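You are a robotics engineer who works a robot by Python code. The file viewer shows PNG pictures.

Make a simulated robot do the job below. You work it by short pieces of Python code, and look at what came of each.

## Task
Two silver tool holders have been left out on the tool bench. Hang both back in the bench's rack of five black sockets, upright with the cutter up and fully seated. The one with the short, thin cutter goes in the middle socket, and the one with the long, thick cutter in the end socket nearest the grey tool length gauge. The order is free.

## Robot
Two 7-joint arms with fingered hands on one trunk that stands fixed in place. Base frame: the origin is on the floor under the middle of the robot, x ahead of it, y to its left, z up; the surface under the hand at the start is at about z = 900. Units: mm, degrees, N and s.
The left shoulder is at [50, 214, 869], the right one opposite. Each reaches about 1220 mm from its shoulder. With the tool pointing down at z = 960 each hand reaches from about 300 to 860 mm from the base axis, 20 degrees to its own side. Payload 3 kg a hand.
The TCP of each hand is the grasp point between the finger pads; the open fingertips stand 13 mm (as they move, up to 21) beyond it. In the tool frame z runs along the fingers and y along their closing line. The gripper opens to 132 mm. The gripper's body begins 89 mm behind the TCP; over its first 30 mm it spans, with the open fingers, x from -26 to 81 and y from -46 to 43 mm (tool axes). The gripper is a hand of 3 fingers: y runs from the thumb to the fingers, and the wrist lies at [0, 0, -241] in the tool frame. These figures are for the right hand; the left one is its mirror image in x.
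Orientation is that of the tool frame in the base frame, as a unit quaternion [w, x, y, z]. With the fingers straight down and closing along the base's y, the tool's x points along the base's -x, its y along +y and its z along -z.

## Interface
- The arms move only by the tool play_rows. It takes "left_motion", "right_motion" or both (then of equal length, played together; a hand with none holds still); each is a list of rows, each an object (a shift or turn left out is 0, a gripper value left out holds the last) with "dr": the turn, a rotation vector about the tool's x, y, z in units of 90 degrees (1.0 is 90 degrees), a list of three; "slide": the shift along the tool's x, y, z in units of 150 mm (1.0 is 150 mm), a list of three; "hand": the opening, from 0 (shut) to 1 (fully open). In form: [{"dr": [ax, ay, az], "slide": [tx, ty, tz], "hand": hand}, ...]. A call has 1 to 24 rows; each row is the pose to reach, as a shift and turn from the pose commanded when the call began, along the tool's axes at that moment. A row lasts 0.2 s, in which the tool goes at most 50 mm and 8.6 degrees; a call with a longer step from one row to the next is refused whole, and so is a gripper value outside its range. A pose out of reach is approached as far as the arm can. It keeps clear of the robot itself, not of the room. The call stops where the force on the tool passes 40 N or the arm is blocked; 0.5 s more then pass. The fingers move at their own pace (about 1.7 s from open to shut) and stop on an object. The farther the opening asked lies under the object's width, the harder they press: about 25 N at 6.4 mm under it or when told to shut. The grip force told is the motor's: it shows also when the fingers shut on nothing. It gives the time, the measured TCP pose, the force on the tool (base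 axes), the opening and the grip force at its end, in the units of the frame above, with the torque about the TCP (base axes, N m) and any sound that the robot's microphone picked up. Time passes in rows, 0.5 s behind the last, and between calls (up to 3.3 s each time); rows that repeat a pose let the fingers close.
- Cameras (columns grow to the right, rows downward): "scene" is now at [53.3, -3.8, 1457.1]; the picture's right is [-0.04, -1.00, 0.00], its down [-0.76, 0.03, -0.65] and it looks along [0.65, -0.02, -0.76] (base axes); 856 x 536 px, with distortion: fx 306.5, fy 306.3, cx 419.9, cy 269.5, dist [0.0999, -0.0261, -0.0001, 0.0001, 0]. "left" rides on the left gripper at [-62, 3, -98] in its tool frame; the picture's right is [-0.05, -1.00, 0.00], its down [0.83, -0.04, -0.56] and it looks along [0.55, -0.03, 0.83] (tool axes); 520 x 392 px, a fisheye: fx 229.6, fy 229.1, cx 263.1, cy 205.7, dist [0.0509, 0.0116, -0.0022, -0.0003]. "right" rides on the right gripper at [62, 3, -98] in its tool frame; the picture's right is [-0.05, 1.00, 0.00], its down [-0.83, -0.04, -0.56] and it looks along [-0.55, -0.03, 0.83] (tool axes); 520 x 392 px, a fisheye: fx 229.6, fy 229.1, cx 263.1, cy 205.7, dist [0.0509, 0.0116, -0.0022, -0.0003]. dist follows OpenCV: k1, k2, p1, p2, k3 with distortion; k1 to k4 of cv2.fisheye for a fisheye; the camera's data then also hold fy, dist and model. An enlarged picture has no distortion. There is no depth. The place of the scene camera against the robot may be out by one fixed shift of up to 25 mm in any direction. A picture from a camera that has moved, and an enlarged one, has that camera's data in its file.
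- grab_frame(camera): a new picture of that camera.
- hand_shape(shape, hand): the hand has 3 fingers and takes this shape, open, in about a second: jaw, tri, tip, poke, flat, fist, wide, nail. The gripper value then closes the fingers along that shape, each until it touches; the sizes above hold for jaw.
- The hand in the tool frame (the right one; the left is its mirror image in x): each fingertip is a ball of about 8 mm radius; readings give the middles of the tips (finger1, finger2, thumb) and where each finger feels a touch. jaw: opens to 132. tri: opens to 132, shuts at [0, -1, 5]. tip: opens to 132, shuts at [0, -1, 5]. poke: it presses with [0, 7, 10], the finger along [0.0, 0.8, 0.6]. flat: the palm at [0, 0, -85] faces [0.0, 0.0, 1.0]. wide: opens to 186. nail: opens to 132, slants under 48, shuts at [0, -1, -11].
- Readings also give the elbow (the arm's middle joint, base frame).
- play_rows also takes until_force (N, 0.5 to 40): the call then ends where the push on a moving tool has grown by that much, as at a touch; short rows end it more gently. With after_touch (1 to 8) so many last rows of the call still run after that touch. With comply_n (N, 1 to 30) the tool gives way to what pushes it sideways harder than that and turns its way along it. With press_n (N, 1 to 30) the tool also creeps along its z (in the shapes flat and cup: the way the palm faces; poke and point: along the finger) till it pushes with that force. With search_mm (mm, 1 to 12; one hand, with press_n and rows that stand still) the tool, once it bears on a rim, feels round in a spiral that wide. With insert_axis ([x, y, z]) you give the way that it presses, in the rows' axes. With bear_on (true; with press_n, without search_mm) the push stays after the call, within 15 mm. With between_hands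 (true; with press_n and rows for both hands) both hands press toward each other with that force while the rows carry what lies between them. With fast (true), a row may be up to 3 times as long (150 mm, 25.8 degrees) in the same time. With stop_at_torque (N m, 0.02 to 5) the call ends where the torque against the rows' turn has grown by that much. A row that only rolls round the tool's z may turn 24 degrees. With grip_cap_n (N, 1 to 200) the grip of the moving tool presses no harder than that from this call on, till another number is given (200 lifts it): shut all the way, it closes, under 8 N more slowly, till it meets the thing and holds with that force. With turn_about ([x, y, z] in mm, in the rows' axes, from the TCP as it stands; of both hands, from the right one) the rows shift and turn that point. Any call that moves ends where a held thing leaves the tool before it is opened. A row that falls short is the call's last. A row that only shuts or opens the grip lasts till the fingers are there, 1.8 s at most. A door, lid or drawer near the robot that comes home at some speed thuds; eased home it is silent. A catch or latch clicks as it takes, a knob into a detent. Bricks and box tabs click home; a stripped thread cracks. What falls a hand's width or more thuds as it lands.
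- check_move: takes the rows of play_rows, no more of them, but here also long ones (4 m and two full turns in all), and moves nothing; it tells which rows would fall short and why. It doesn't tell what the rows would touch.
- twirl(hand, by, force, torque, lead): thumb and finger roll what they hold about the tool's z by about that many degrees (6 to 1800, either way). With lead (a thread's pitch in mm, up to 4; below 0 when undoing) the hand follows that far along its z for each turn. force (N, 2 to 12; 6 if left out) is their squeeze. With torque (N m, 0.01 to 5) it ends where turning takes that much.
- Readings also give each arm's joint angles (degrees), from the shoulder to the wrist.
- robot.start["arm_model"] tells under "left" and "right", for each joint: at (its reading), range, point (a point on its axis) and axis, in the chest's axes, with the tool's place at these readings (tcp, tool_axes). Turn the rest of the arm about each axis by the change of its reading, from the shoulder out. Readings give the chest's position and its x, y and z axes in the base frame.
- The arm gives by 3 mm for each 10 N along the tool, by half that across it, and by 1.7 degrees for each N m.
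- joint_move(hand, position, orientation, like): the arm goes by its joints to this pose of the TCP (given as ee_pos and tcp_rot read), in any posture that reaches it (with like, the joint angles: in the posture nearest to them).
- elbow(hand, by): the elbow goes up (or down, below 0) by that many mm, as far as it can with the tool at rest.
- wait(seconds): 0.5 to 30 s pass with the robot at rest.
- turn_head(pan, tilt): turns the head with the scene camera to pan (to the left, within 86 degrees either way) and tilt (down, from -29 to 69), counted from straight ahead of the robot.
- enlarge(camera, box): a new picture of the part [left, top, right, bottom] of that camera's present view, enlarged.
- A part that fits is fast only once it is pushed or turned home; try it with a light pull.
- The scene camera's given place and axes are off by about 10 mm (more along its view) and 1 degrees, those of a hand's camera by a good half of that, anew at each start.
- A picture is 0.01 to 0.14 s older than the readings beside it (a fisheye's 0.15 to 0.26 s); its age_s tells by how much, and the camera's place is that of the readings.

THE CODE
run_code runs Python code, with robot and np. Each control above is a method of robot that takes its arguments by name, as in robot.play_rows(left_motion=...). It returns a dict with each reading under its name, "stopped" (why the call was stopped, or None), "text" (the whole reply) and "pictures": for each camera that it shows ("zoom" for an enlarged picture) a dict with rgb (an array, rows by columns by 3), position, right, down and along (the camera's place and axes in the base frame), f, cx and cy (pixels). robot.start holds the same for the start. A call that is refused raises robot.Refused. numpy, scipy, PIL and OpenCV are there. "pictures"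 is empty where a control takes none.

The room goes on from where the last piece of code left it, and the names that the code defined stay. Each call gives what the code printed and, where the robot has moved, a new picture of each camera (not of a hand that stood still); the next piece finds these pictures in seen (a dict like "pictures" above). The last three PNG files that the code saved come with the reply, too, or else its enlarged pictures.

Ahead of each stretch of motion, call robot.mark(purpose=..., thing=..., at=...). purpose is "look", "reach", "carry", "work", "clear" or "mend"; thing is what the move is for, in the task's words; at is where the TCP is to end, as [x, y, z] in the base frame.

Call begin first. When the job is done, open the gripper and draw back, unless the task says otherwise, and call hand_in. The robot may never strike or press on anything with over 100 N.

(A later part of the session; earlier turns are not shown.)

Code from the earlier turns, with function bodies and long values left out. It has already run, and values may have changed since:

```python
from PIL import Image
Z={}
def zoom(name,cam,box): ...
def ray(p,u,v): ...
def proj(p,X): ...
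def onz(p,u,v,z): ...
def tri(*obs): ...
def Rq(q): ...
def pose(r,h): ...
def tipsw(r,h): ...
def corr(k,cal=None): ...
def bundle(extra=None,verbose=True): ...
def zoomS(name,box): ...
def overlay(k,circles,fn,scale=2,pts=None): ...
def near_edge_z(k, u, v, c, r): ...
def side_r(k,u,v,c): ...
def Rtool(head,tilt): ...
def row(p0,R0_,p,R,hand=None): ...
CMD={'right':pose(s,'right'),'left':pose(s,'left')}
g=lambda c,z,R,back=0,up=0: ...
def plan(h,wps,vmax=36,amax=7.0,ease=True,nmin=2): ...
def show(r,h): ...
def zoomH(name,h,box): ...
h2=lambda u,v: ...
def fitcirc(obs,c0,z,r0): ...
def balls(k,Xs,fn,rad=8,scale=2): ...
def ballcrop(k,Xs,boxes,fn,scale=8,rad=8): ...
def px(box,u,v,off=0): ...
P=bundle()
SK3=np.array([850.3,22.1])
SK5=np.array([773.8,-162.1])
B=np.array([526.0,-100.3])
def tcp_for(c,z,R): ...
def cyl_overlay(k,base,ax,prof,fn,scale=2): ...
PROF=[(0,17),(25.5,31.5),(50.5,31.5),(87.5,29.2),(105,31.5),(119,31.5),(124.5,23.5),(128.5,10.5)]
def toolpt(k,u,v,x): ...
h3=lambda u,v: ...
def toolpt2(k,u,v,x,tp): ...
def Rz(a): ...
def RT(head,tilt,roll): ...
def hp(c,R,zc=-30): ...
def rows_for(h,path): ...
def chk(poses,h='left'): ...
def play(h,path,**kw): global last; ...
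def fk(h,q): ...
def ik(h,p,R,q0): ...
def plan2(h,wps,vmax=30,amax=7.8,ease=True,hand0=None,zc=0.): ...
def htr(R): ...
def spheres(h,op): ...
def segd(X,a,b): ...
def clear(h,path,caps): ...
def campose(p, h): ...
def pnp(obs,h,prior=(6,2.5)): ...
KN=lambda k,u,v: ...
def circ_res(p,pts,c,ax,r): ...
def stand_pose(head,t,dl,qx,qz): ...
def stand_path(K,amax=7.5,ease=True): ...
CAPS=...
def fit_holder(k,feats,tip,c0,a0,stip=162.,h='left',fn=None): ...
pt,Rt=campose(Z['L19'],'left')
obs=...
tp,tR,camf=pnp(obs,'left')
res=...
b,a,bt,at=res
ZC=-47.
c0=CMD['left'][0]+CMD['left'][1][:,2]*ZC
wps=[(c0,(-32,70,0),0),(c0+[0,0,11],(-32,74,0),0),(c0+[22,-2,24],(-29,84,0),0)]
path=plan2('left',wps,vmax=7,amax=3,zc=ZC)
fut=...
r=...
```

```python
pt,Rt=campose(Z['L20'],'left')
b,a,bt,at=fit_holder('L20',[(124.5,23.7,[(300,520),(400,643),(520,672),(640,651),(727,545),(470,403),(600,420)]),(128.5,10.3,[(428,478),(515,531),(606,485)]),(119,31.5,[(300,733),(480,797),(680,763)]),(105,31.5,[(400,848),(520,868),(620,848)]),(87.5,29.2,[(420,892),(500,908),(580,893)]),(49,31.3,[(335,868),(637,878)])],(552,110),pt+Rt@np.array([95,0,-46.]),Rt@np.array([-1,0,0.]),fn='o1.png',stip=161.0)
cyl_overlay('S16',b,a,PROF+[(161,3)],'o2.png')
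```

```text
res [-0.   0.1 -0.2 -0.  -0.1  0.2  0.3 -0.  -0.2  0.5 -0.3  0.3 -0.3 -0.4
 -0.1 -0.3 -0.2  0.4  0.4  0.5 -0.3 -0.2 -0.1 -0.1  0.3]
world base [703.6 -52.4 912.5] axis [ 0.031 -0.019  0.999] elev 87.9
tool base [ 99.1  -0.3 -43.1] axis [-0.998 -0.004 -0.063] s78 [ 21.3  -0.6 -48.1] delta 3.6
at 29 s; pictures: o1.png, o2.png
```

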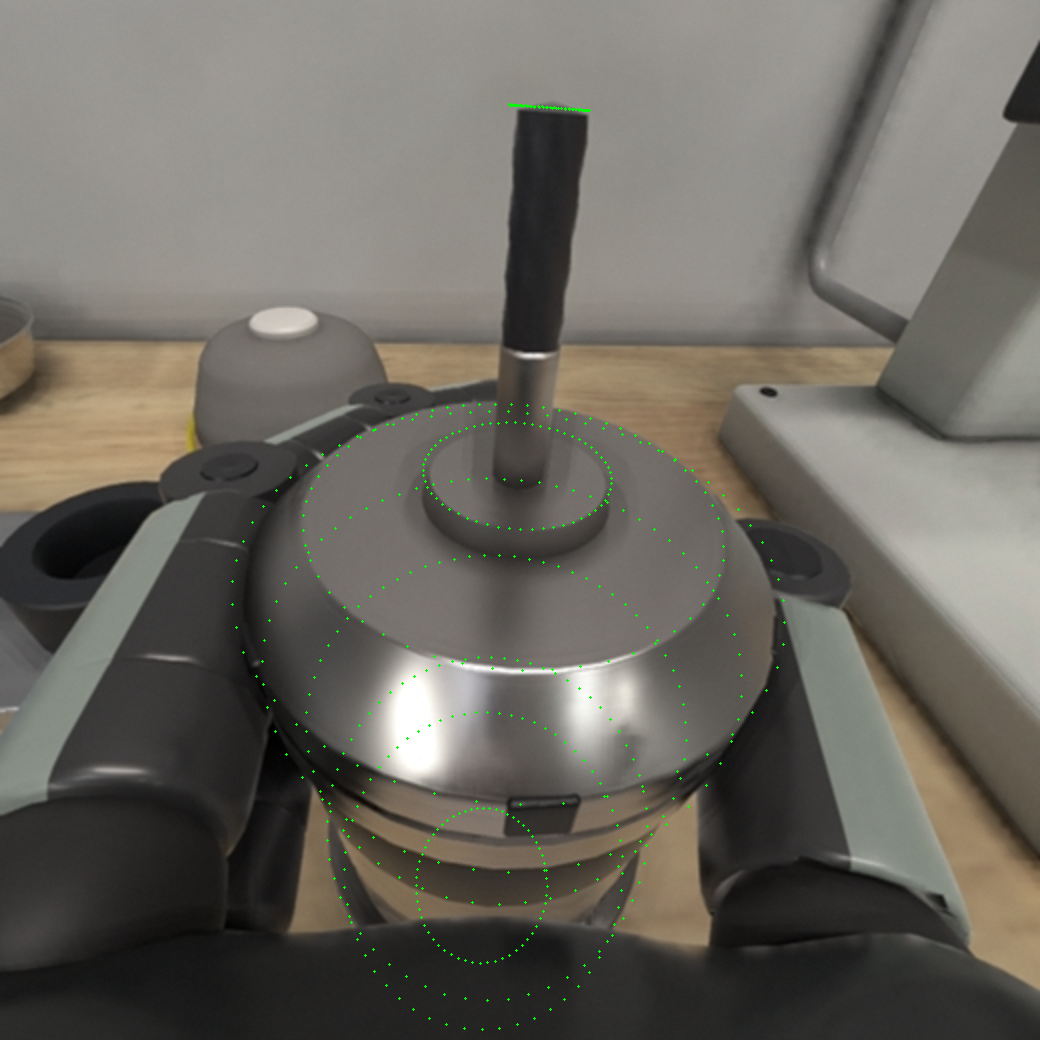

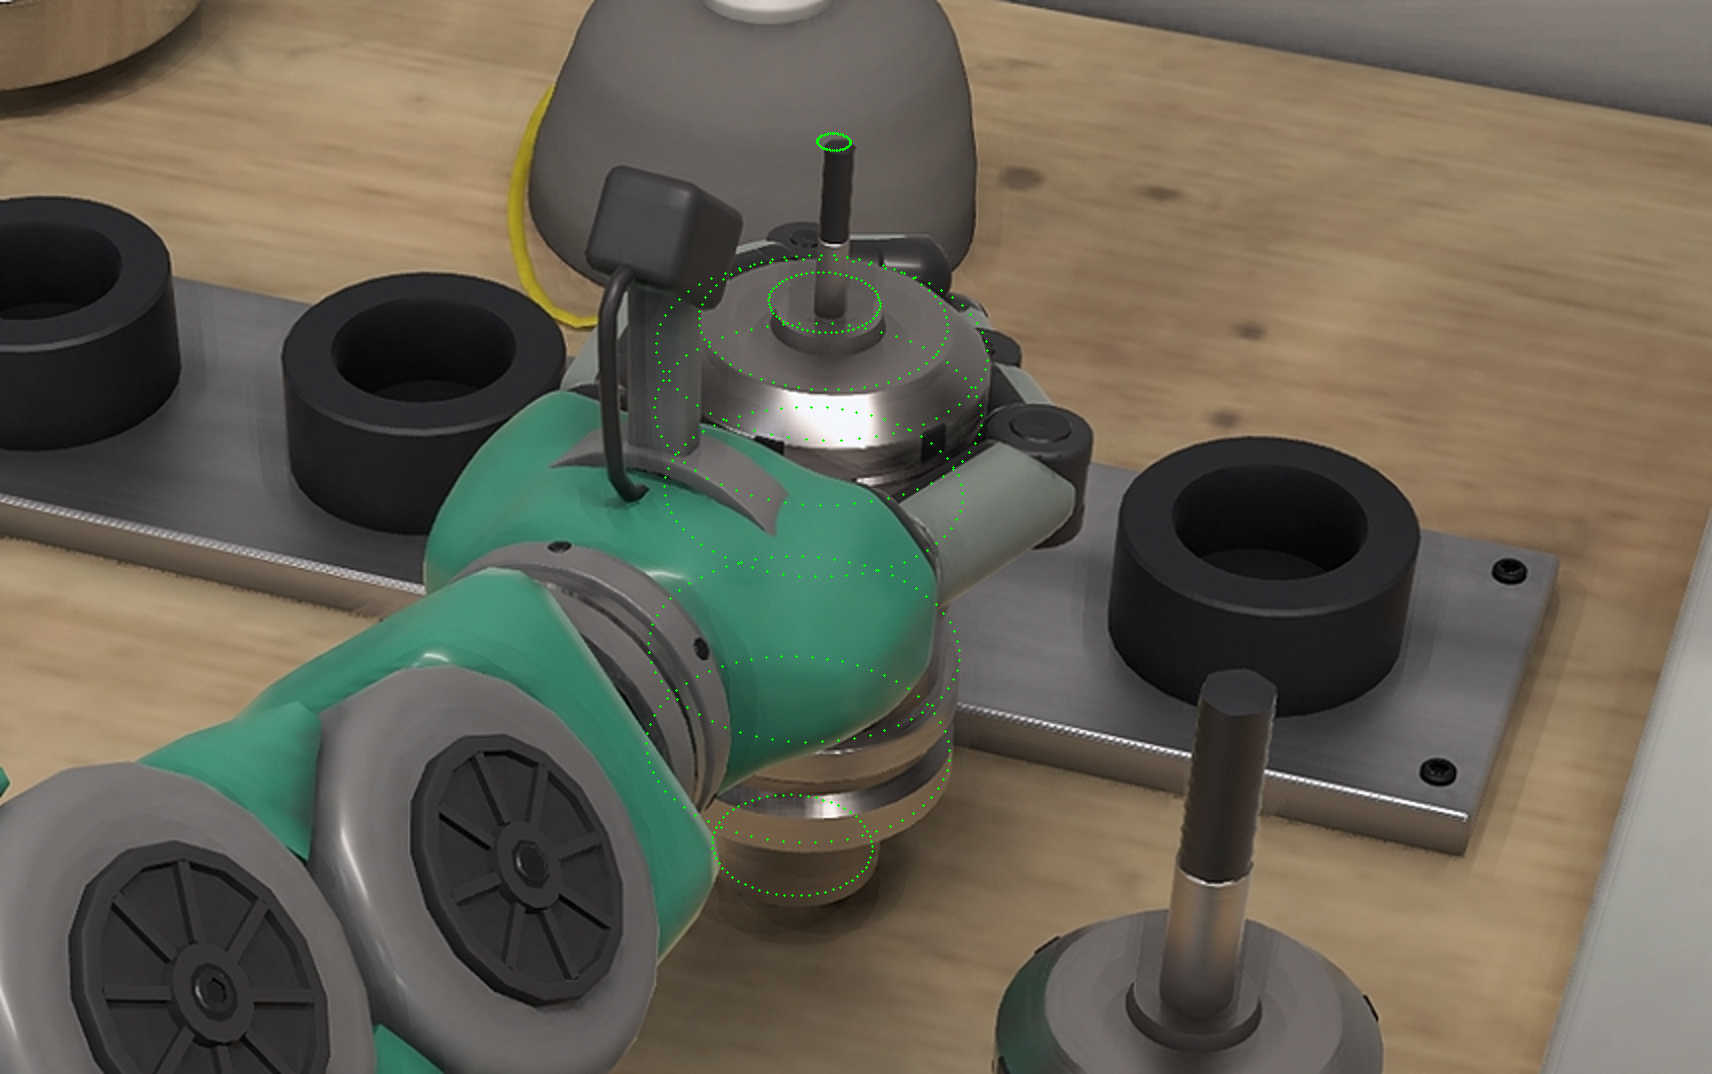

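```python
def tcp_base(basew,R,bt): return np.array(basew,float)-R@bt
bt1=bt.copy()
Rs=RT(-20,86.4,0)
above=tcp_base((*SK3,952),Rs,bt1);print(above,Rs@at)
p0=CMD['left'][0]
wps=[(p0,(-29,84,0),0),(p0+[25,16,36],(-27,85,0),0),(p0*0.4+above*0.6+[0,0,22],(-23,86,0),0),(above,(-20,86.4,0),0)]
path=plan2('left',wps,vmax=16,amax=4)
for p,R,_ in path: print((p+R@bt1).round(0),end=' ')
r=chk(path)
if 'every row' in r['text']:
    robot.mark(purpose='carry',thing='tool holder with the short, thin cutter',at=(above-[0,0,37]).round(0).tolist())
    r=play('left',path)
```

```text
[ 896.68902043    5.51919518 1048.24417098] [-0.00201214 -0.00372999  0.99999102]
[707. -51. 917.] [712. -49. 927.] [720. -44. 939.] [732. -38. 947.] [745. -32. 951.] [758. -26. 954.] [771. -19. 956.] [785. -13. 957.] [798.  -6. 957.] [811.   1. 957.] [825.   8. 956.] [838.  15. 954.] [846.  20. 953.] [850.  22. 952.] every row is in reach
t 32.7 stopped None | pos [ 898.1    6.3 1047.9] err [ 1.4  0.8 -0.3] rot err [ 0.19 -0.01  0.27]
 F [-0.4, 0.2, -15.3] T [-0.27, -0.7, -0.02] w 5.9 grip 25.0 tips [[-13.1, 2.7, 2.3], [12.3, 1.8, 0.8], [0.2, -5.0, -0.6]]
 other: {'left_touch': [[-12.6, 30.0, -57.2], [11.3, 27.4, -54.8], [-0.4, -23.3, -31.8]], "left joints allow a turn about the tool's z of": [300.0, -100.0]} joints [-34.7, 12.8, 29.2, 22.6, -33.1, -12.5, 70.2] elbow [452.8, 214.0, 1204.7]
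[]
at 33 s; pictures: scene, left
```

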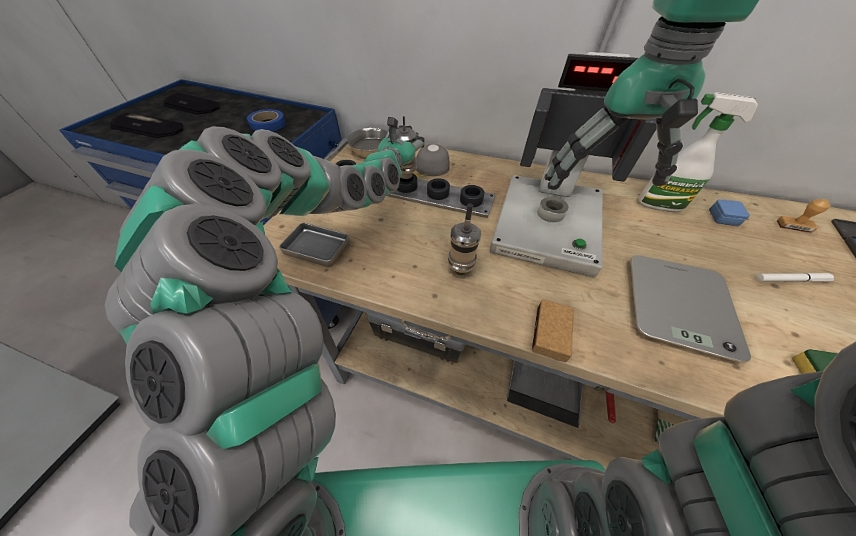

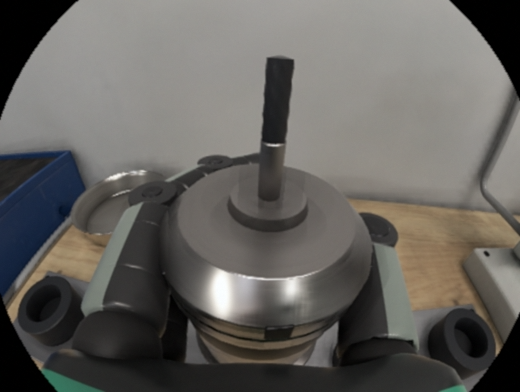

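```python
zoomS('S17',[370,110,450,205])
zoomH('L21','left',[140,40,395,380]);zoomH('L22','left',[415,235,520,385]);zoomH('L23','left',[5,260,100,355])
pt,Rt=campose(Z['L21'],'left');print(pt,CMD['left'][0],'base',pt+Rt@bt1,Rt@at)
cyl_overlay('S17',pt+Rt@bt1,Rt@at,PROF+[(161,3)],'o1.png')
rd=(SK3-SK5)/2
a_=overlay('L22',[(*(SK3-rd),940,21),(*(SK3-rd),940,32.5),(*P['G3'],3)],None);b_=overlay('L23',[(*(SK3+rd),940,21),(*(SK3+rd),940,32.5)],None)
Image.fromarray(np.hstack([b_,a_])).save('o2.png')
cyl_overlay('L21',pt+Rt@bt1,Rt@at,PROF+[(161,3)],'o3.png')
```

```text
S17 {'position': [53.5, -3.8, 1457.1], 'right': [-0.0365, -0.9993, 0.0], 'down': [-0.7611, 0.0278, -0.648], 'along': [0.6476, -0.0236, -0.7616], 'f': 1792.1, 'cx': 485.3, 'cy': 911.2, 'age_s': 0.057, 'rgb': (537, 856, 3)}
[ 894.47664184    5.60714776 1049.80697555] [ 896.68902043    5.51919518 1048.24417098] base [848.22176883  22.34442034 953.52533045] [-0.0038098  -0.0065204   0.99997148]
at 33 s; pictures: o1.png, o3.png
```

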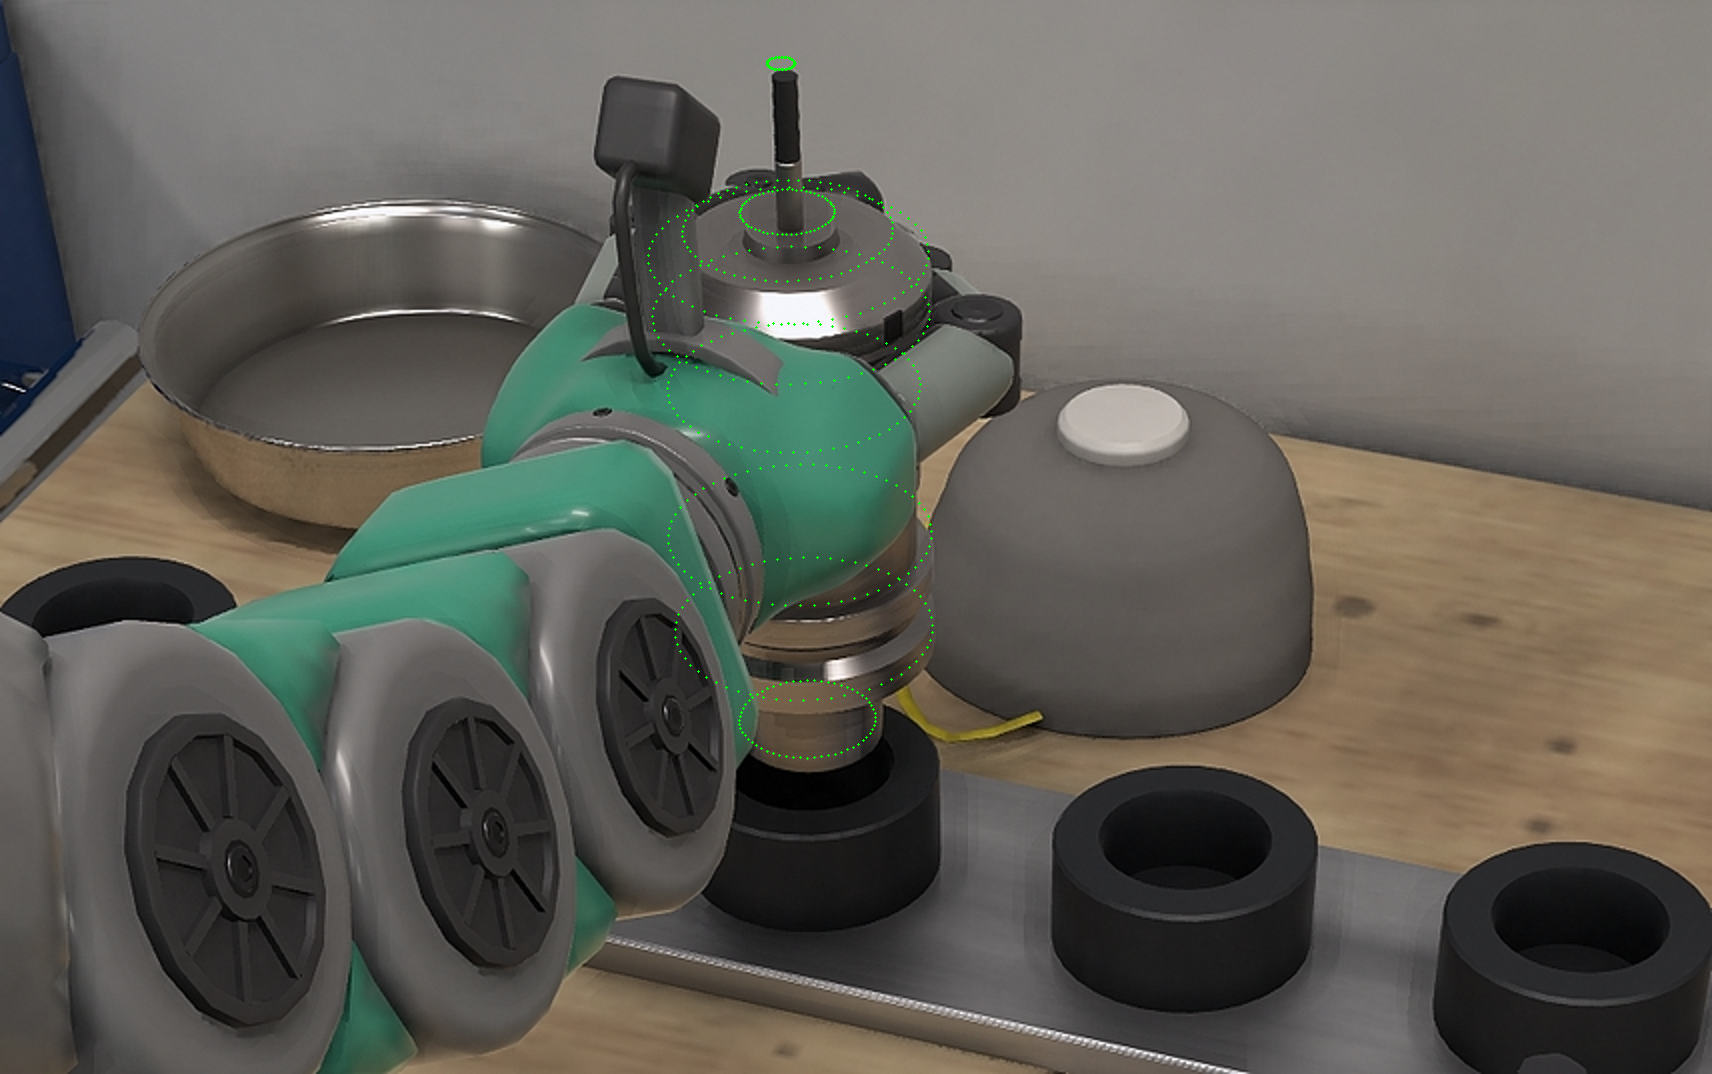

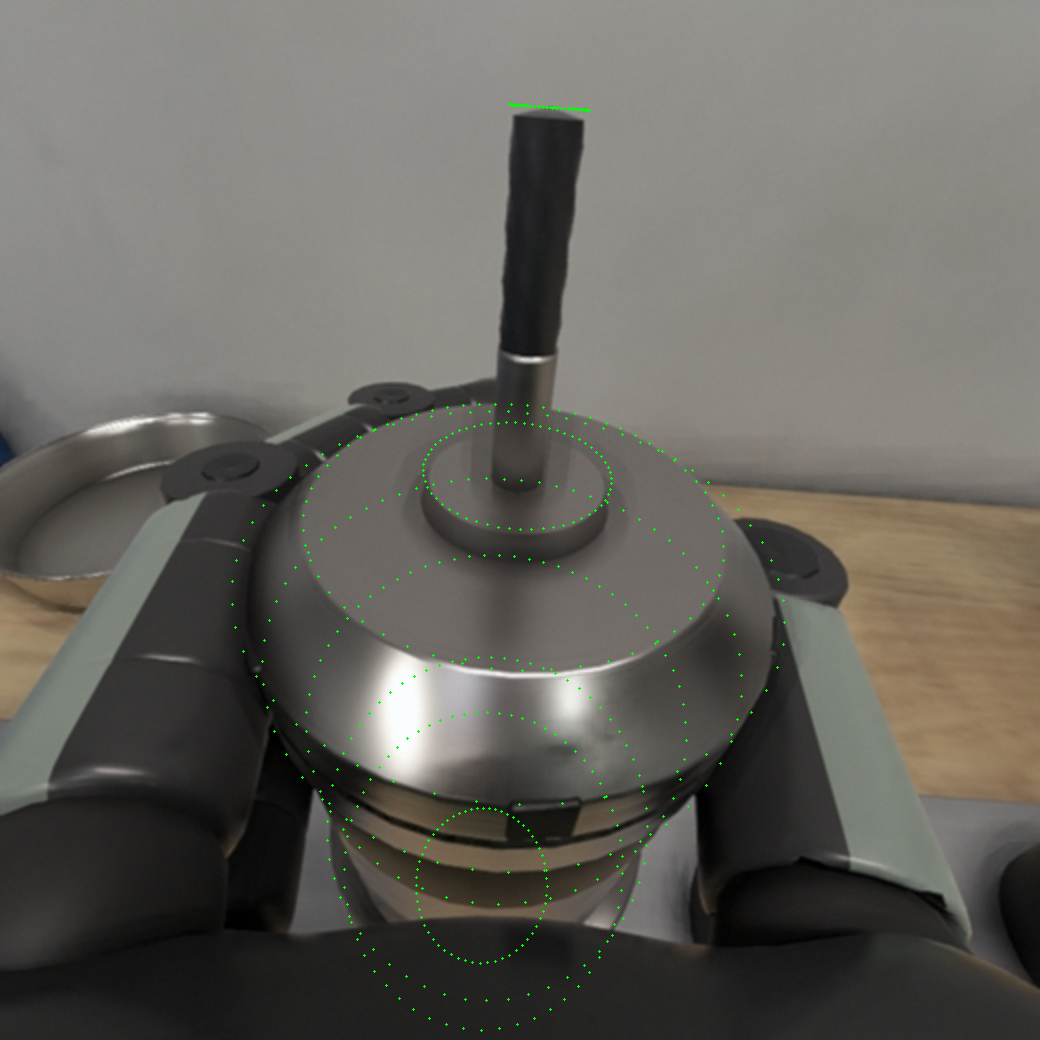

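View /workdir/runs/start0/o2.png

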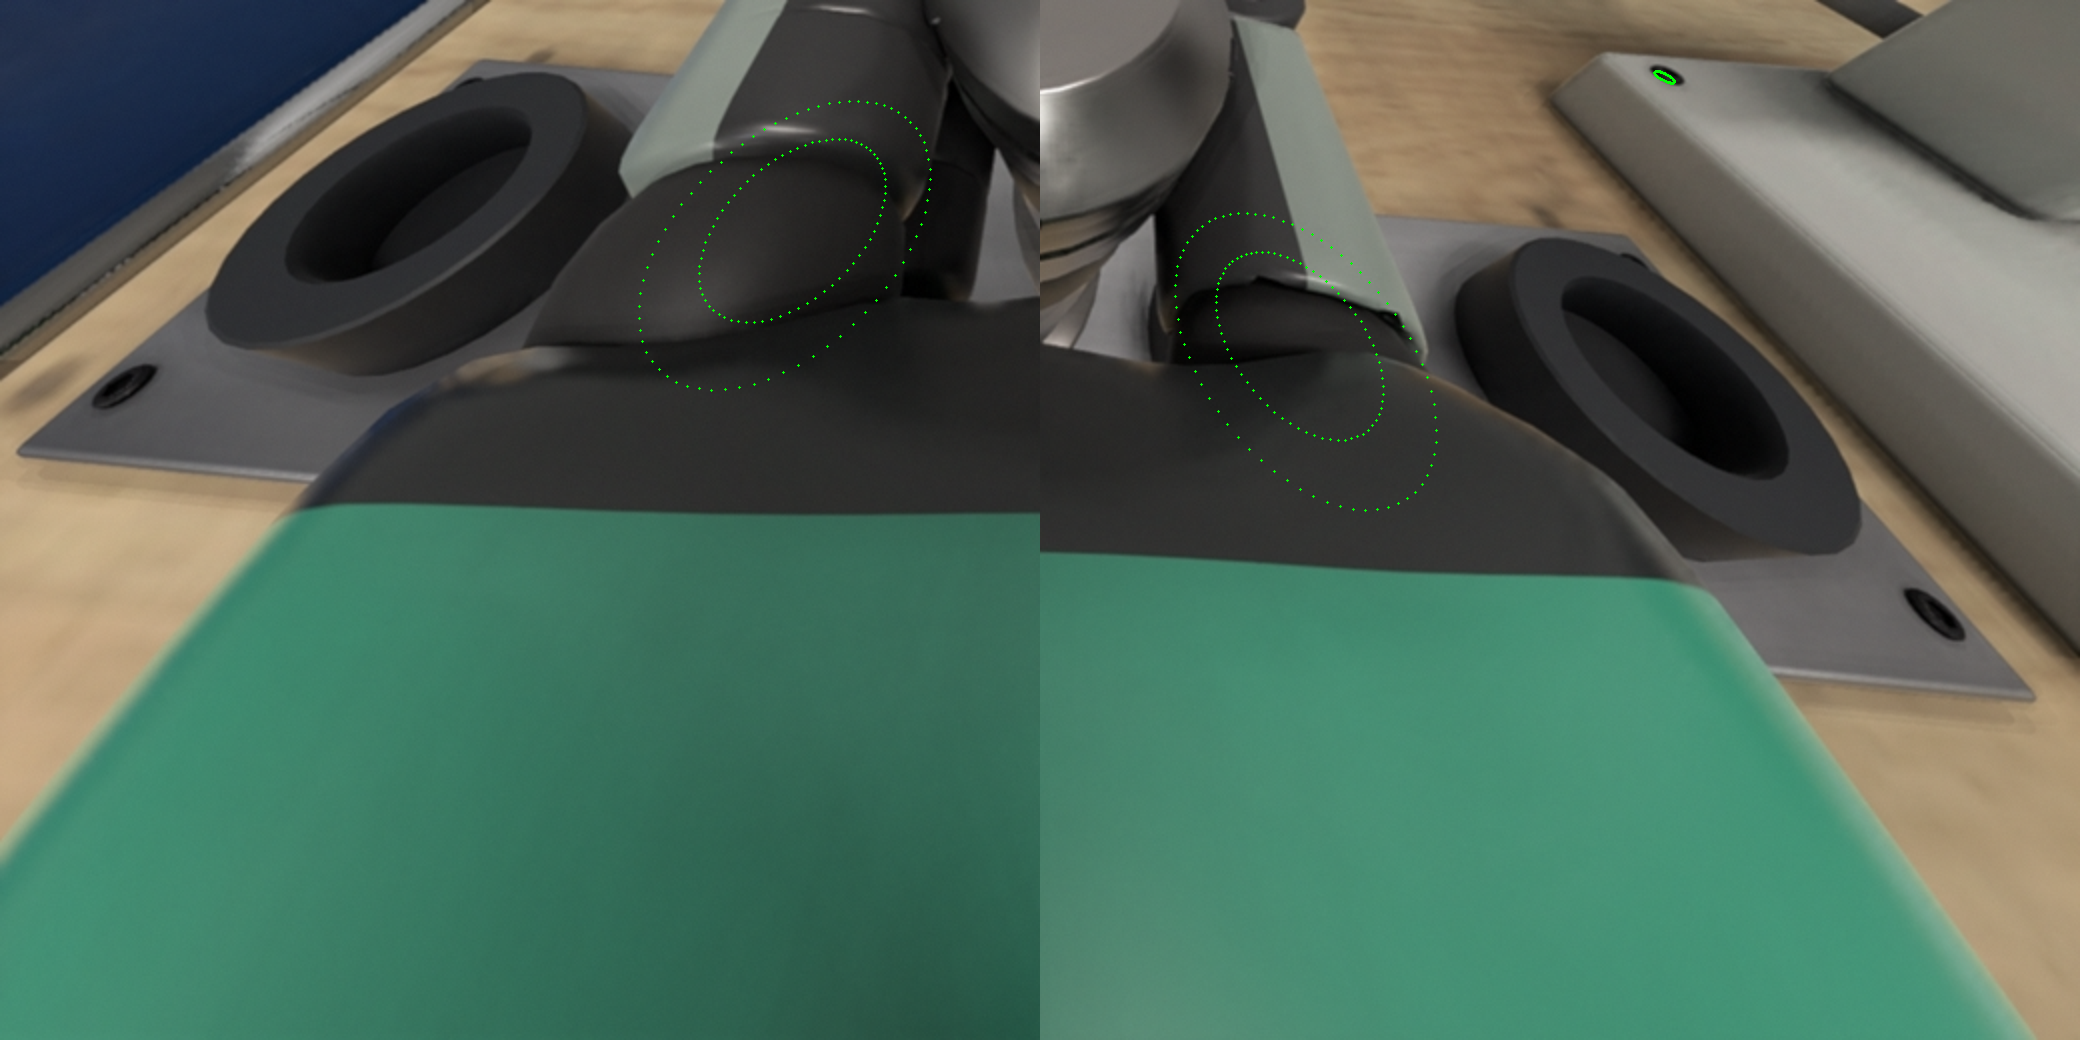

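```python
pts1=[h2(*q) for q in [(286,262),(330,282),(450,237),(530,135),(490,107),(380,152)]]
pts5=[h2(q[0]-1040,q[1]) for q in [(1561,298),(1590,277),(1700,334),(1788,450),(1750,479),(1640,419)]]
for z in (938,940,942,944):
    c1=fitcirc([('L23',*q) for q in pts1],SK3+2*rd,z,21);c5=fitcirc([('L22',*q) for q in pts5],SK5,z,21)
    print(z,c1[0],c5[0],'span',np.linalg.norm(c1[0][:2]-c5[0][:2]).round(1),'mid',(c1[0][:2]+c5[0][:2])/2)
print('expected span',4*np.linalg.norm(rd))
b,a,bt,at2=fit_holder('L21',[(124.5,23.7,[(300,522),(400,646),(520,675),(640,654),(727,545),(470,404),(600,421)]),(128.5,10.3,[(427,480),(515,533),(605,487)]),(119,31.5,[(300,737),(480,801),(680,767)]),(105,31.5,[(400,852),(520,872),(620,851)]),(87.5,29.2,[(420,895),(500,910),(580,895)]),(49,31.3,[(336,868),(638,878)])],(548,116),pt+Rt@bt1,Rt@at,stip=161.0)
# scene camera: shank's lower rim and flange's lower rim
for z in (948,950,952,954):
    print(z,'shank',fitcirc([('S17',*h2(*q)) for q in [(812,772),(770,764),(850,765),(880,735)]],SK3,z,17)[0], 'tip',onz(corr('S17'),*h2(785,75),z+161).round(1))
print('socket',fitcirc([('S17',*h2(*q)) for q in [(893,755),(860,797),(810,809),(760,802)]],SK3,940,21))
```

```text
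938 [930.  211.1  21.8] [ 772.8 -165.4   21.6] span 408.0 mid [851.4   22.85]
940 [928.5 209.2  21.6] [ 773.1 -163.1   21.4] span 403.4 mid [850.8   23.05]
942 [927.1 207.3  21.3] [ 773.5 -160.7   21.2] span 398.8 mid [850.3  23.3]
944 [925.6 205.4  21.1] [ 773.8 -158.4   20.9] span 394.2 mid [849.7  23.5]
expected span 398.90795930891124
res [ 0.   0.  -0.3 -0.  -0.   0.2  0.4 -0.  -0.2  0.5 -0.4  0.3 -0.3 -0.4
 -0.  -0.2 -0.1  0.5  0.4  0.5 -0.3 -0.2 -0.2 -0.4  0.2]
world base [848.1  22.  953.4] axis [-0.004 -0.003  1.   ] elev 89.7
tool base [ 99.3  -0.7 -43.1] axis [-0.998 -0.001 -0.065] s78 [ 21.5  -0.7 -48.2] delta 3.7
948 shank [850.   21.   16.8] tip [ 854.3   20.5 1109. ]
950 shank [846.9  21.   16.8] tip [ 849.8   20.5 1111. ]
952 shank [843.8  20.9  16.7] tip [ 845.2   20.5 1113. ]
954 shank [840.7  20.9  16.6] tip [ 840.7   20.4 1115. ]
socket (array([851.2,  22.9,  21.9]), array([ 0. , -0.1,  0.1, -0. ]))
at 33 s; pictures: none, as the robot has not moved
```

```python
p0=CMD['left'][0]+[3.0,1.2,0]
path=[(p0+[0,0,dz],Rs,None) for dz in (-2,-6,-11,-16,-21,-26,-30,-33,-36,-39,-42)]
robot.mark(purpose='carry',thing='tool holder with the short, thin cutter',at=(p0-[0,0,37]).round(0).tolist())
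r=play('left',path,until_force=9);print('went down',p0[2]-r['left_ee_pos'][2])
```

```text
t 35.2 stopped stopped in row 10 (left hand): the force on the tool changed by as much as was asked; the commanded pose now lies on the row's line, as far along as the tool got | pos [ 900.5    7.9 1016.3] err [ 0.8  1.2 10.1] rot err [ 0.19  0.48 -0.12]
 F [-0.3, 0.0, -11.3] T [-0.28, -0.56, -0.01] w 6.0 grip 24.8 tips [[-11.5, 3.0, 1.3], [12.3, 1.8, 0.8], [0.2, -5.0, -0.6]]
 other: {'left_touch': [[-11.8, 30.4, -57.1], [11.3, 28.4, -55.3], [0.7, -22.9, -32.4]], "left joints allow a turn about the tool's z of": [300.0, -100.0], 'stopped in row 10 (left hand)': "the force on the tool changed by as much as was asked; the commanded pose now lies on the row's line, as far along as the tool got"} joints [-34.6, 14.0, 29.2, 22.5, -35.4, -13.3, 73.1] elbow [463.2, 209.4, 1184.0]
["stopped in row 10 (left hand): the force on the tool changed by as much as was asked; the commanded pose now lies on the row's line, as far along as the tool got"]
went down 31.944170984068478
at 35 s; pictures: scene, left
```

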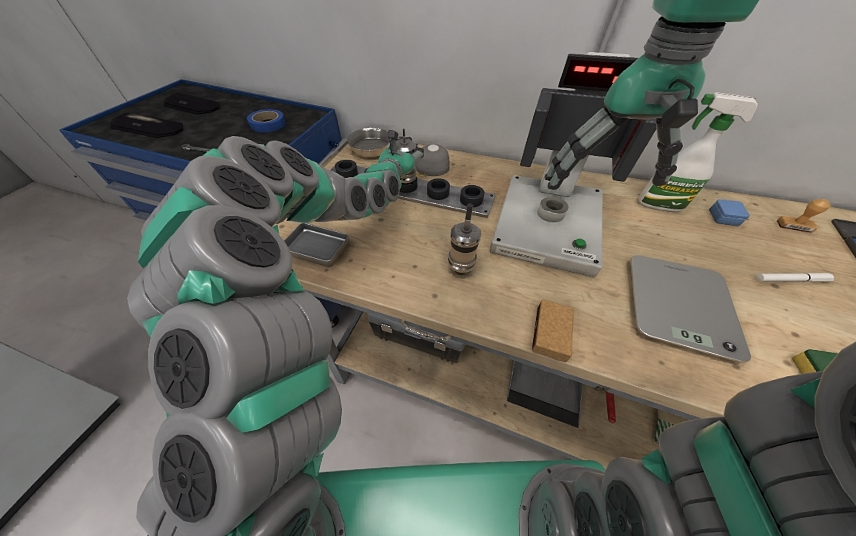

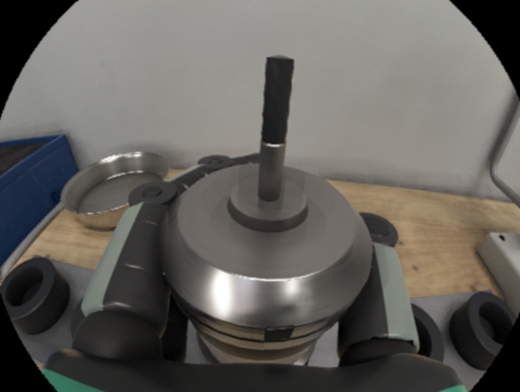

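```python
zoomS('S18',[385,150,445,205])
Image.fromarray((255*(Z['S18']['rgb']/255.)**0.7).astype(np.uint8)).resize((1712,1074),Image.BICUBIC).save('o1.png')
c1=fitcirc([('L23',*q) for q in pts1],SK3+2*rd,942,21)[0];c5=fitcirc([('L22',*q) for q in pts5],SK5,942,21)[0]
for z in range(912,926,2):
    print(z,[round(np.linalg.norm(onz(corr('L23'),*h2(u,v),z)[:2]-c1[:2]),1) for u,v in [(375,262),(430,195),(520,147)]],[round(np.linalg.norm(onz(corr('L22'),*h2(u-1040,v),z)[:2]-c5[:2]),1) for u,v in [(1570,310),(1640,360),(1679,435)]])
a_=(255*(Z['L23']['rgb']/255.)**0.5).astype(np.uint8)
Image.fromarray(a_).resize((1040,1040),Image.BICUBIC).save('o2.png')
```

```text
S18 {'position': [53.5, -3.8, 1457.1], 'right': [-0.0365, -0.9993, 0.0], 'down': [-0.7611, 0.0278, -0.6481], 'along': [0.6476, -0.0236, -0.7616], 'f': 3061.2, 'cx': 476.5, 'cy': 1177.2, 'age_s': 0.038, 'rgb': (537, 856, 3)}
912 [np.float64(27.6), np.float64(30.4), np.float64(28.0)] [np.float64(28.3), np.float64(29.9), np.float64(23.6)]
914 [np.float64(25.7), np.float64(28.0), np.float64(26.1)] [np.float64(26.5), np.float64(27.6), np.float64(21.7)]
916 [np.float64(23.9), np.float64(25.7), np.float64(24.3)] [np.float64(24.8), np.float64(25.3), np.float64(19.9)]
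918 [np.float64(22.1), np.float64(23.3), np.float64(22.6)] [np.float64(23.2), np.float64(23.0), np.float64(18.2)]
920 [np.float64(20.4), np.float64(21.0), np.float64(21.0)] [np.float64(21.6), np.float64(20.7), np.float64(16.6)]
922 [np.float64(18.9), np.float64(18.6), np.float64(19.6)] [np.float64(20.2), np.float64(18.4), np.float64(15.1)]
924 [np.float64(17.5), np.float64(16.3), np.float64(18.3)] [np.float64(18.9), np.float64(16.2), np.float64(13.9)]
at 35 s; pictures: o1.png, o2.png
```

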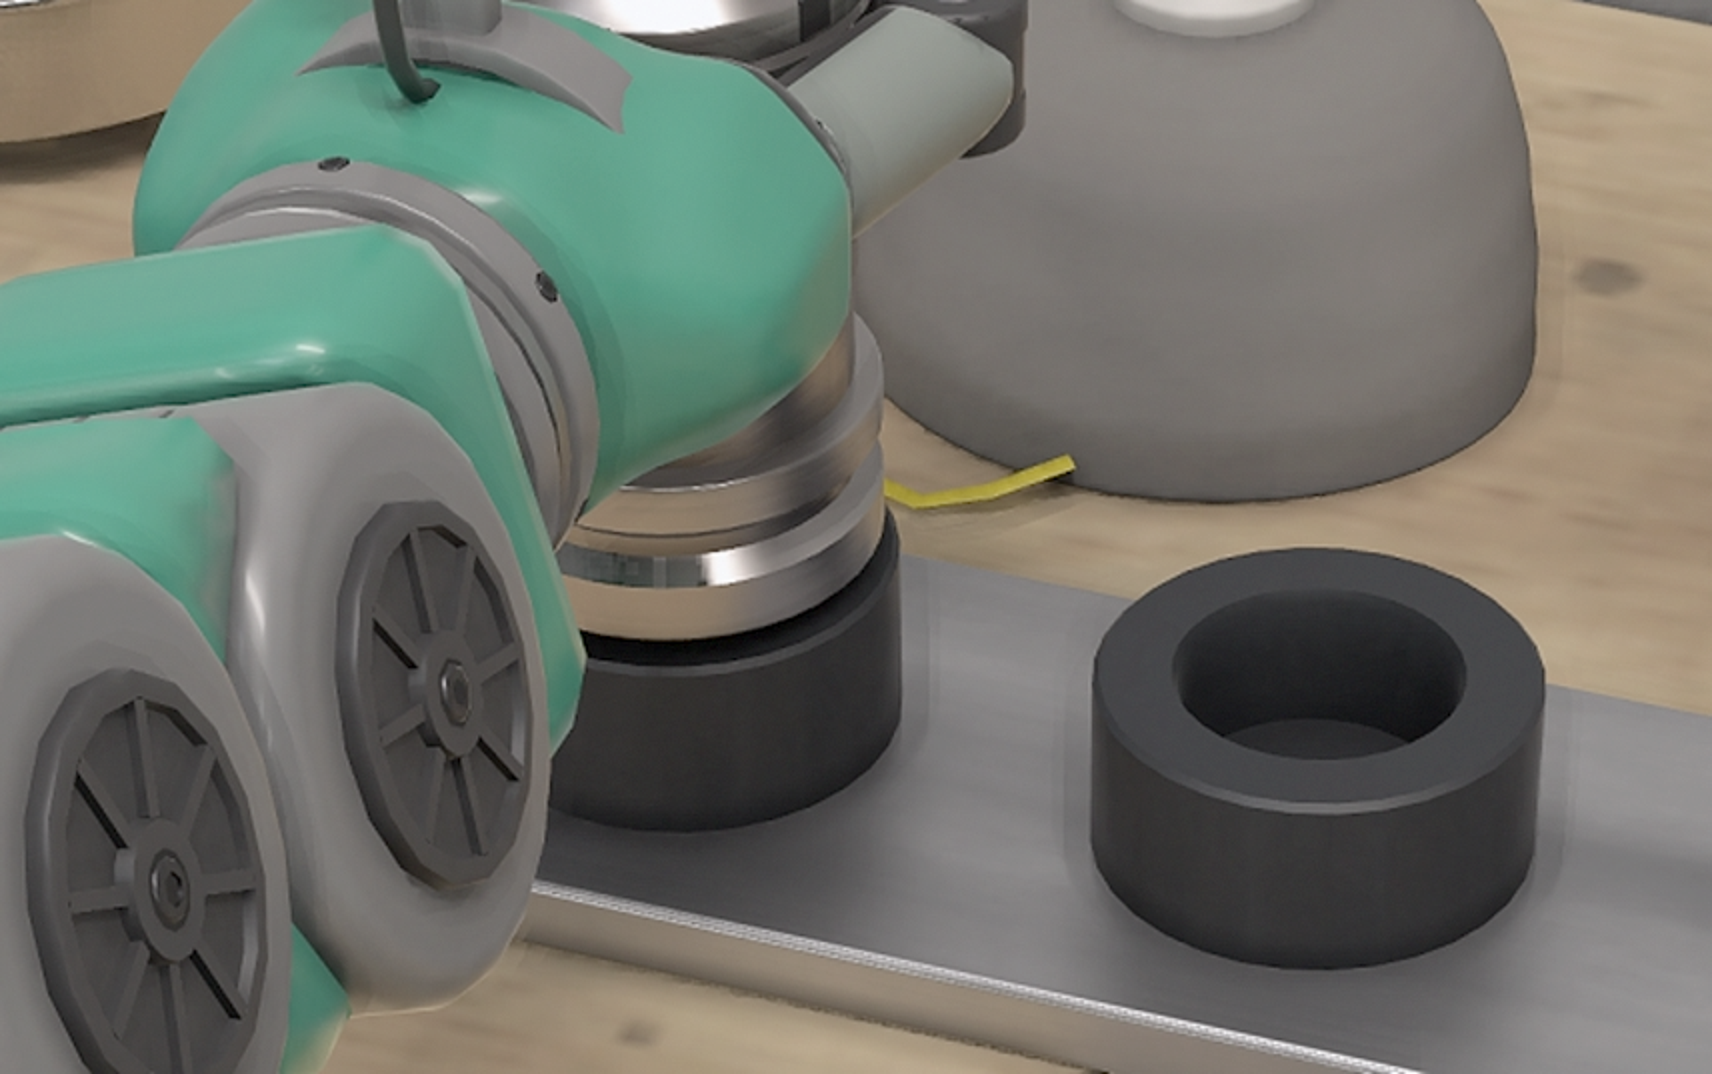

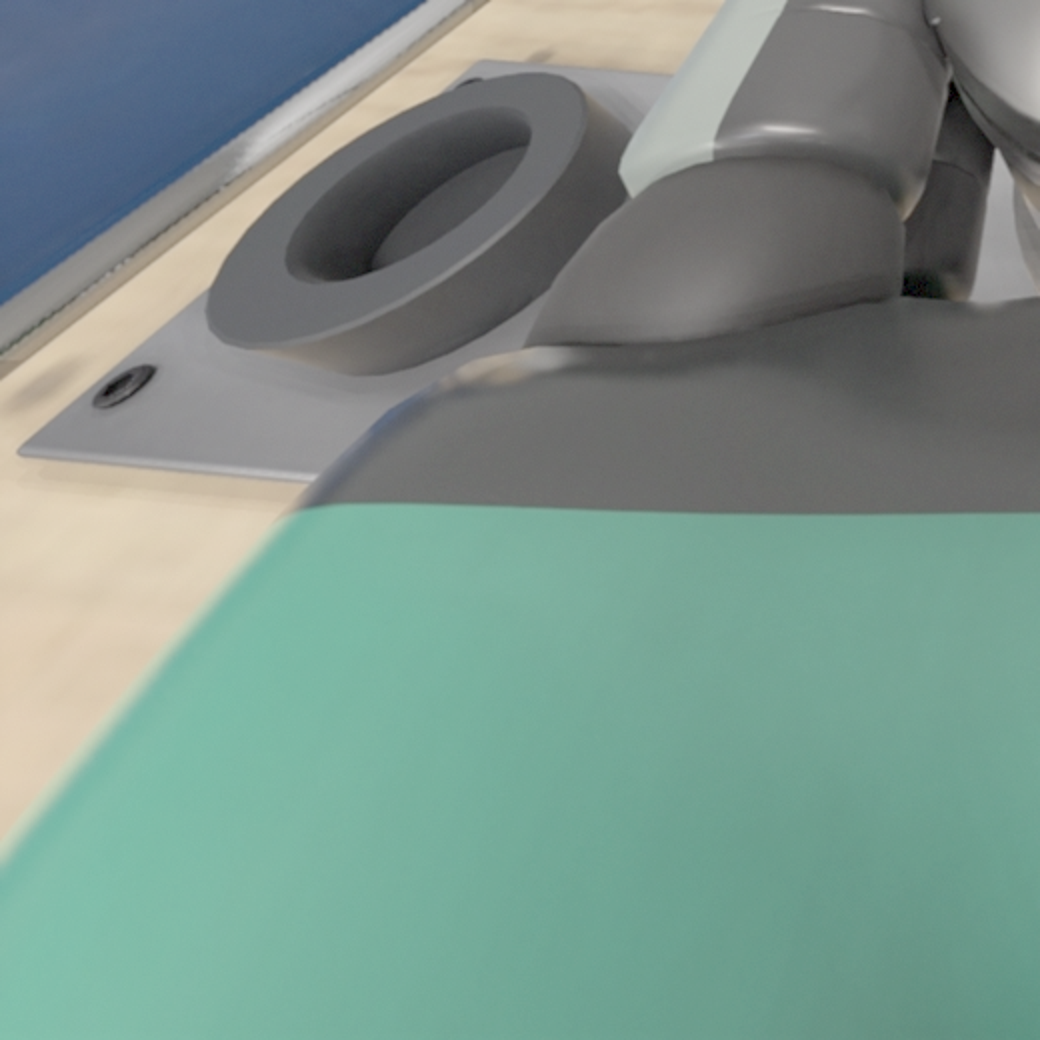

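```python
CMD['left']=(np.array([p0[0],p0[1],1016.3]),Rs)
seat=CMD['left'][0]-[0,0,3]
CAPS.update(thin=((*SK3,930),(*SK3,1030),32),thincut=((*SK3,1030),(*SK3,1080),4),tray=((560,200,900),(660,300,900),22),s2=((*(SK3+rd),900),(*(SK3+rd),925),36))
def rel_path(): 
    return [(seat,Rs,0.0),(seat,Rs,0.8)]
back=seat-Rs[:,2]*85+[0,0,2]
for HB in (-85,-92,-100):
    RB=RT(HB,86,0)
    GB=np.array([*B,900.7+95])-RB@np.array([0,0,-48.])
    preB=GB-RB[:,2]*115
    wps=[(seat,(-20,86.4,0),0.8),(back,(-22,86.4,0),0.85),(np.array([680,28,1012.]),(-52,86,0),0.95),(preB,(HB,86,0),1.0)]
    path=plan2('left',wps,vmax=34,amax=7.5)
    R5_=RT(-55,86.4,0)
    fut=[(GB,RB),(GB+[0,0,25],RB),(tcp_base((650,-125,960),RT(-72,86,0),bt1),RT(-72,86,0)),(tcp_base((*SK5,952),R5_,bt1),R5_),(tcp_base((*SK5,916),R5_,bt1),R5_),(tcp_base((*SK5,916),R5_,bt1)-R5_[:,2]*120,R5_)]
    print(HB,len(path),preB.round(0),GB.round(0),clear('left',path,CAPS))
    r=chk(path[1::2]+[path[-1]]+fut)
```

```text
-85 14 [ 520.  -34. 1000.] [ 530. -148.  992.] {'thickbody': (np.float64(34.0), 10, 6), 'thickcut': (np.float64(59.0), 10, 6), 'fork': (np.float64(208.0), 5, 6), 'fork2': (np.float64(209.0), 5, 6), 's4': (np.float64(55.0), 0, 9), 's5': (np.float64(121.0), 3, 6), 'thin': (np.float64(-4.0), 0, 1), 'thincut': (np.float64(24.0), 0, 1), 'tray': (np.float64(48.0), 6, 3), 's2': (np.float64(41.0), 0, 10), 'table': (54, 13, 3)}
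every row is in reach
-92 15 [ 528.  -34. 1000.] [ 524. -148.  992.] {'thickbody': (np.float64(38.0), 11, 6), 'thickcut': (np.float64(63.0), 11, 6), 'fork': (np.float64(204.0), 14, 5), 'fork2': (np.float64(205.0), 14, 5), 's4': (np.float64(55.0), 0, 9), 's5': (np.float64(122.0), 3, 6), 'thin': (np.float64(-5.0), 0, 1), 'thincut': (np.float64(23.0), 0, 1), 'tray': (np.float64(36.0), 14, 3), 's2': (np.float64(41.0), 0, 10), 'table': (54, 14, 3)}
every row is in reach
-100 16 [ 538.  -34. 1000.] [ 518. -147.  992.] {'thickbody': (np.float64(43.0), 11, 6), 'thickcut': (np.float64(68.0), 11, 6), 'fork': (np.float64(191.0), 15, 5), 'fork2': (np.float64(193.0), 15, 5), 's4': (np.float64(55.0), 0, 9), 's5': (np.float64(121.0), 3, 6), 'thin': (np.float64(-5.0), 0, 1), 'thincut': (np.float64(23.0), 0, 1), 'tray': (np.float64(34.0), 14, 3), 's2': (np.float64(41.0), 0, 10), 'table': (54, 15, 3)}
every row is in reach
at 35 s; pictures: scene
```

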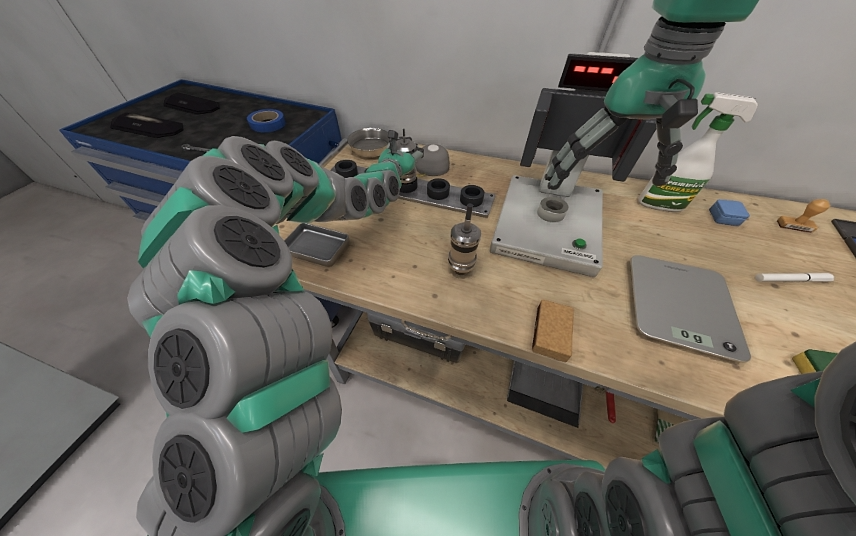

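```python
back=seat-Rs[:,2]*90
robot.mark(purpose='clear',thing='tool holder with the short, thin cutter',at=back.round(0).tolist())
path=[(seat,Rs,0.0),(seat,Rs,0.8)]+plan2('left',[(seat,(-20,86.4,0),0.8),(back,(-20,86.4,0),0.9)],vmax=30)
r=play('left',path)
```

```text
t 38.9 stopped None | pos [ 815.2   37.5 1018. ] err [-0.1  0.1 -1. ] rot err [0.04 0.09 0.13]
 F [-0.8, -0.5, 0.0] T [-0.02, 0.01, 0.02] w 118.7 grip 0.1 tips [[-12.7, 67.8, 4.7], [12.3, 66.4, 5.3], [0.6, -68.8, 3.6]]
 other: {"left joints allow a turn about the tool's z of": [310.0, -120.0]} joints [-20.3, 11.3, 28.9, 29.8, -32.4, -17.2, 57.8] elbow [422.2, 278.9, 1199.0]
[]
at 39 s; pictures: scene, left
```

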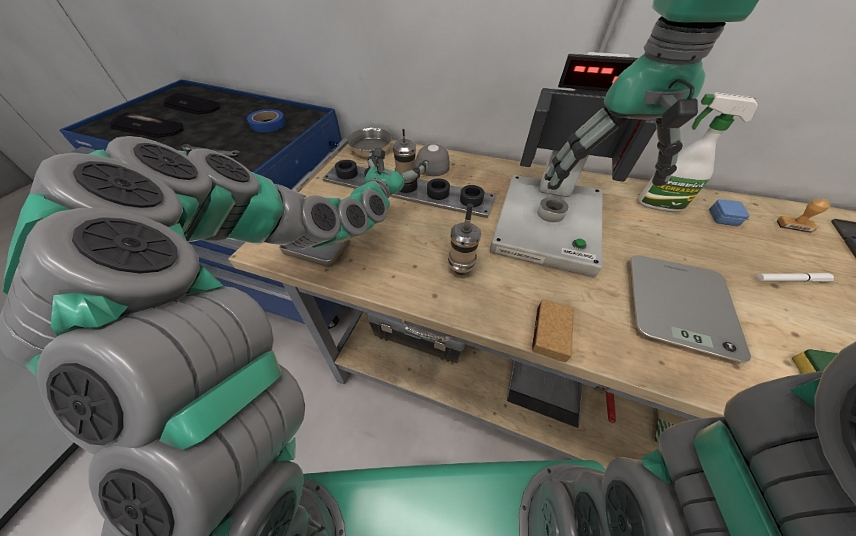

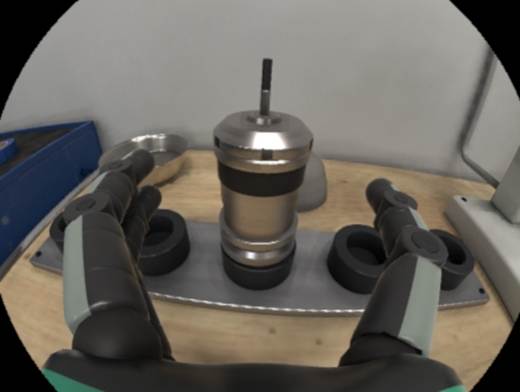

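```python
zoomH('L24','left',[190,45,335,300]);zoomS('S19',[375,120,440,200])
cyl_overlay('S19',np.array([*SK3,918.]),np.array([0,0,1.]),PROF+[(161,3)],'o2.png')
Image.fromarray((255*(Z['L24']['rgb']/255.)**0.8).astype(np.uint8)).resize((1040,1040),Image.BICUBIC).save('o1.png')
```

```text
S19 {'position': [53.3, -3.8, 1457.1], 'right': [-0.0364, -0.9993, 0.0], 'down': [-0.761, 0.0278, -0.6482], 'along': [0.6477, -0.0236, -0.7615], 'f': 2127.2, 'cx': 513.2, 'cy': 1016.1, 'age_s': 0.027, 'rgb': (537, 856, 3)}
at 39 s; pictures: o2.png, o1.png
```

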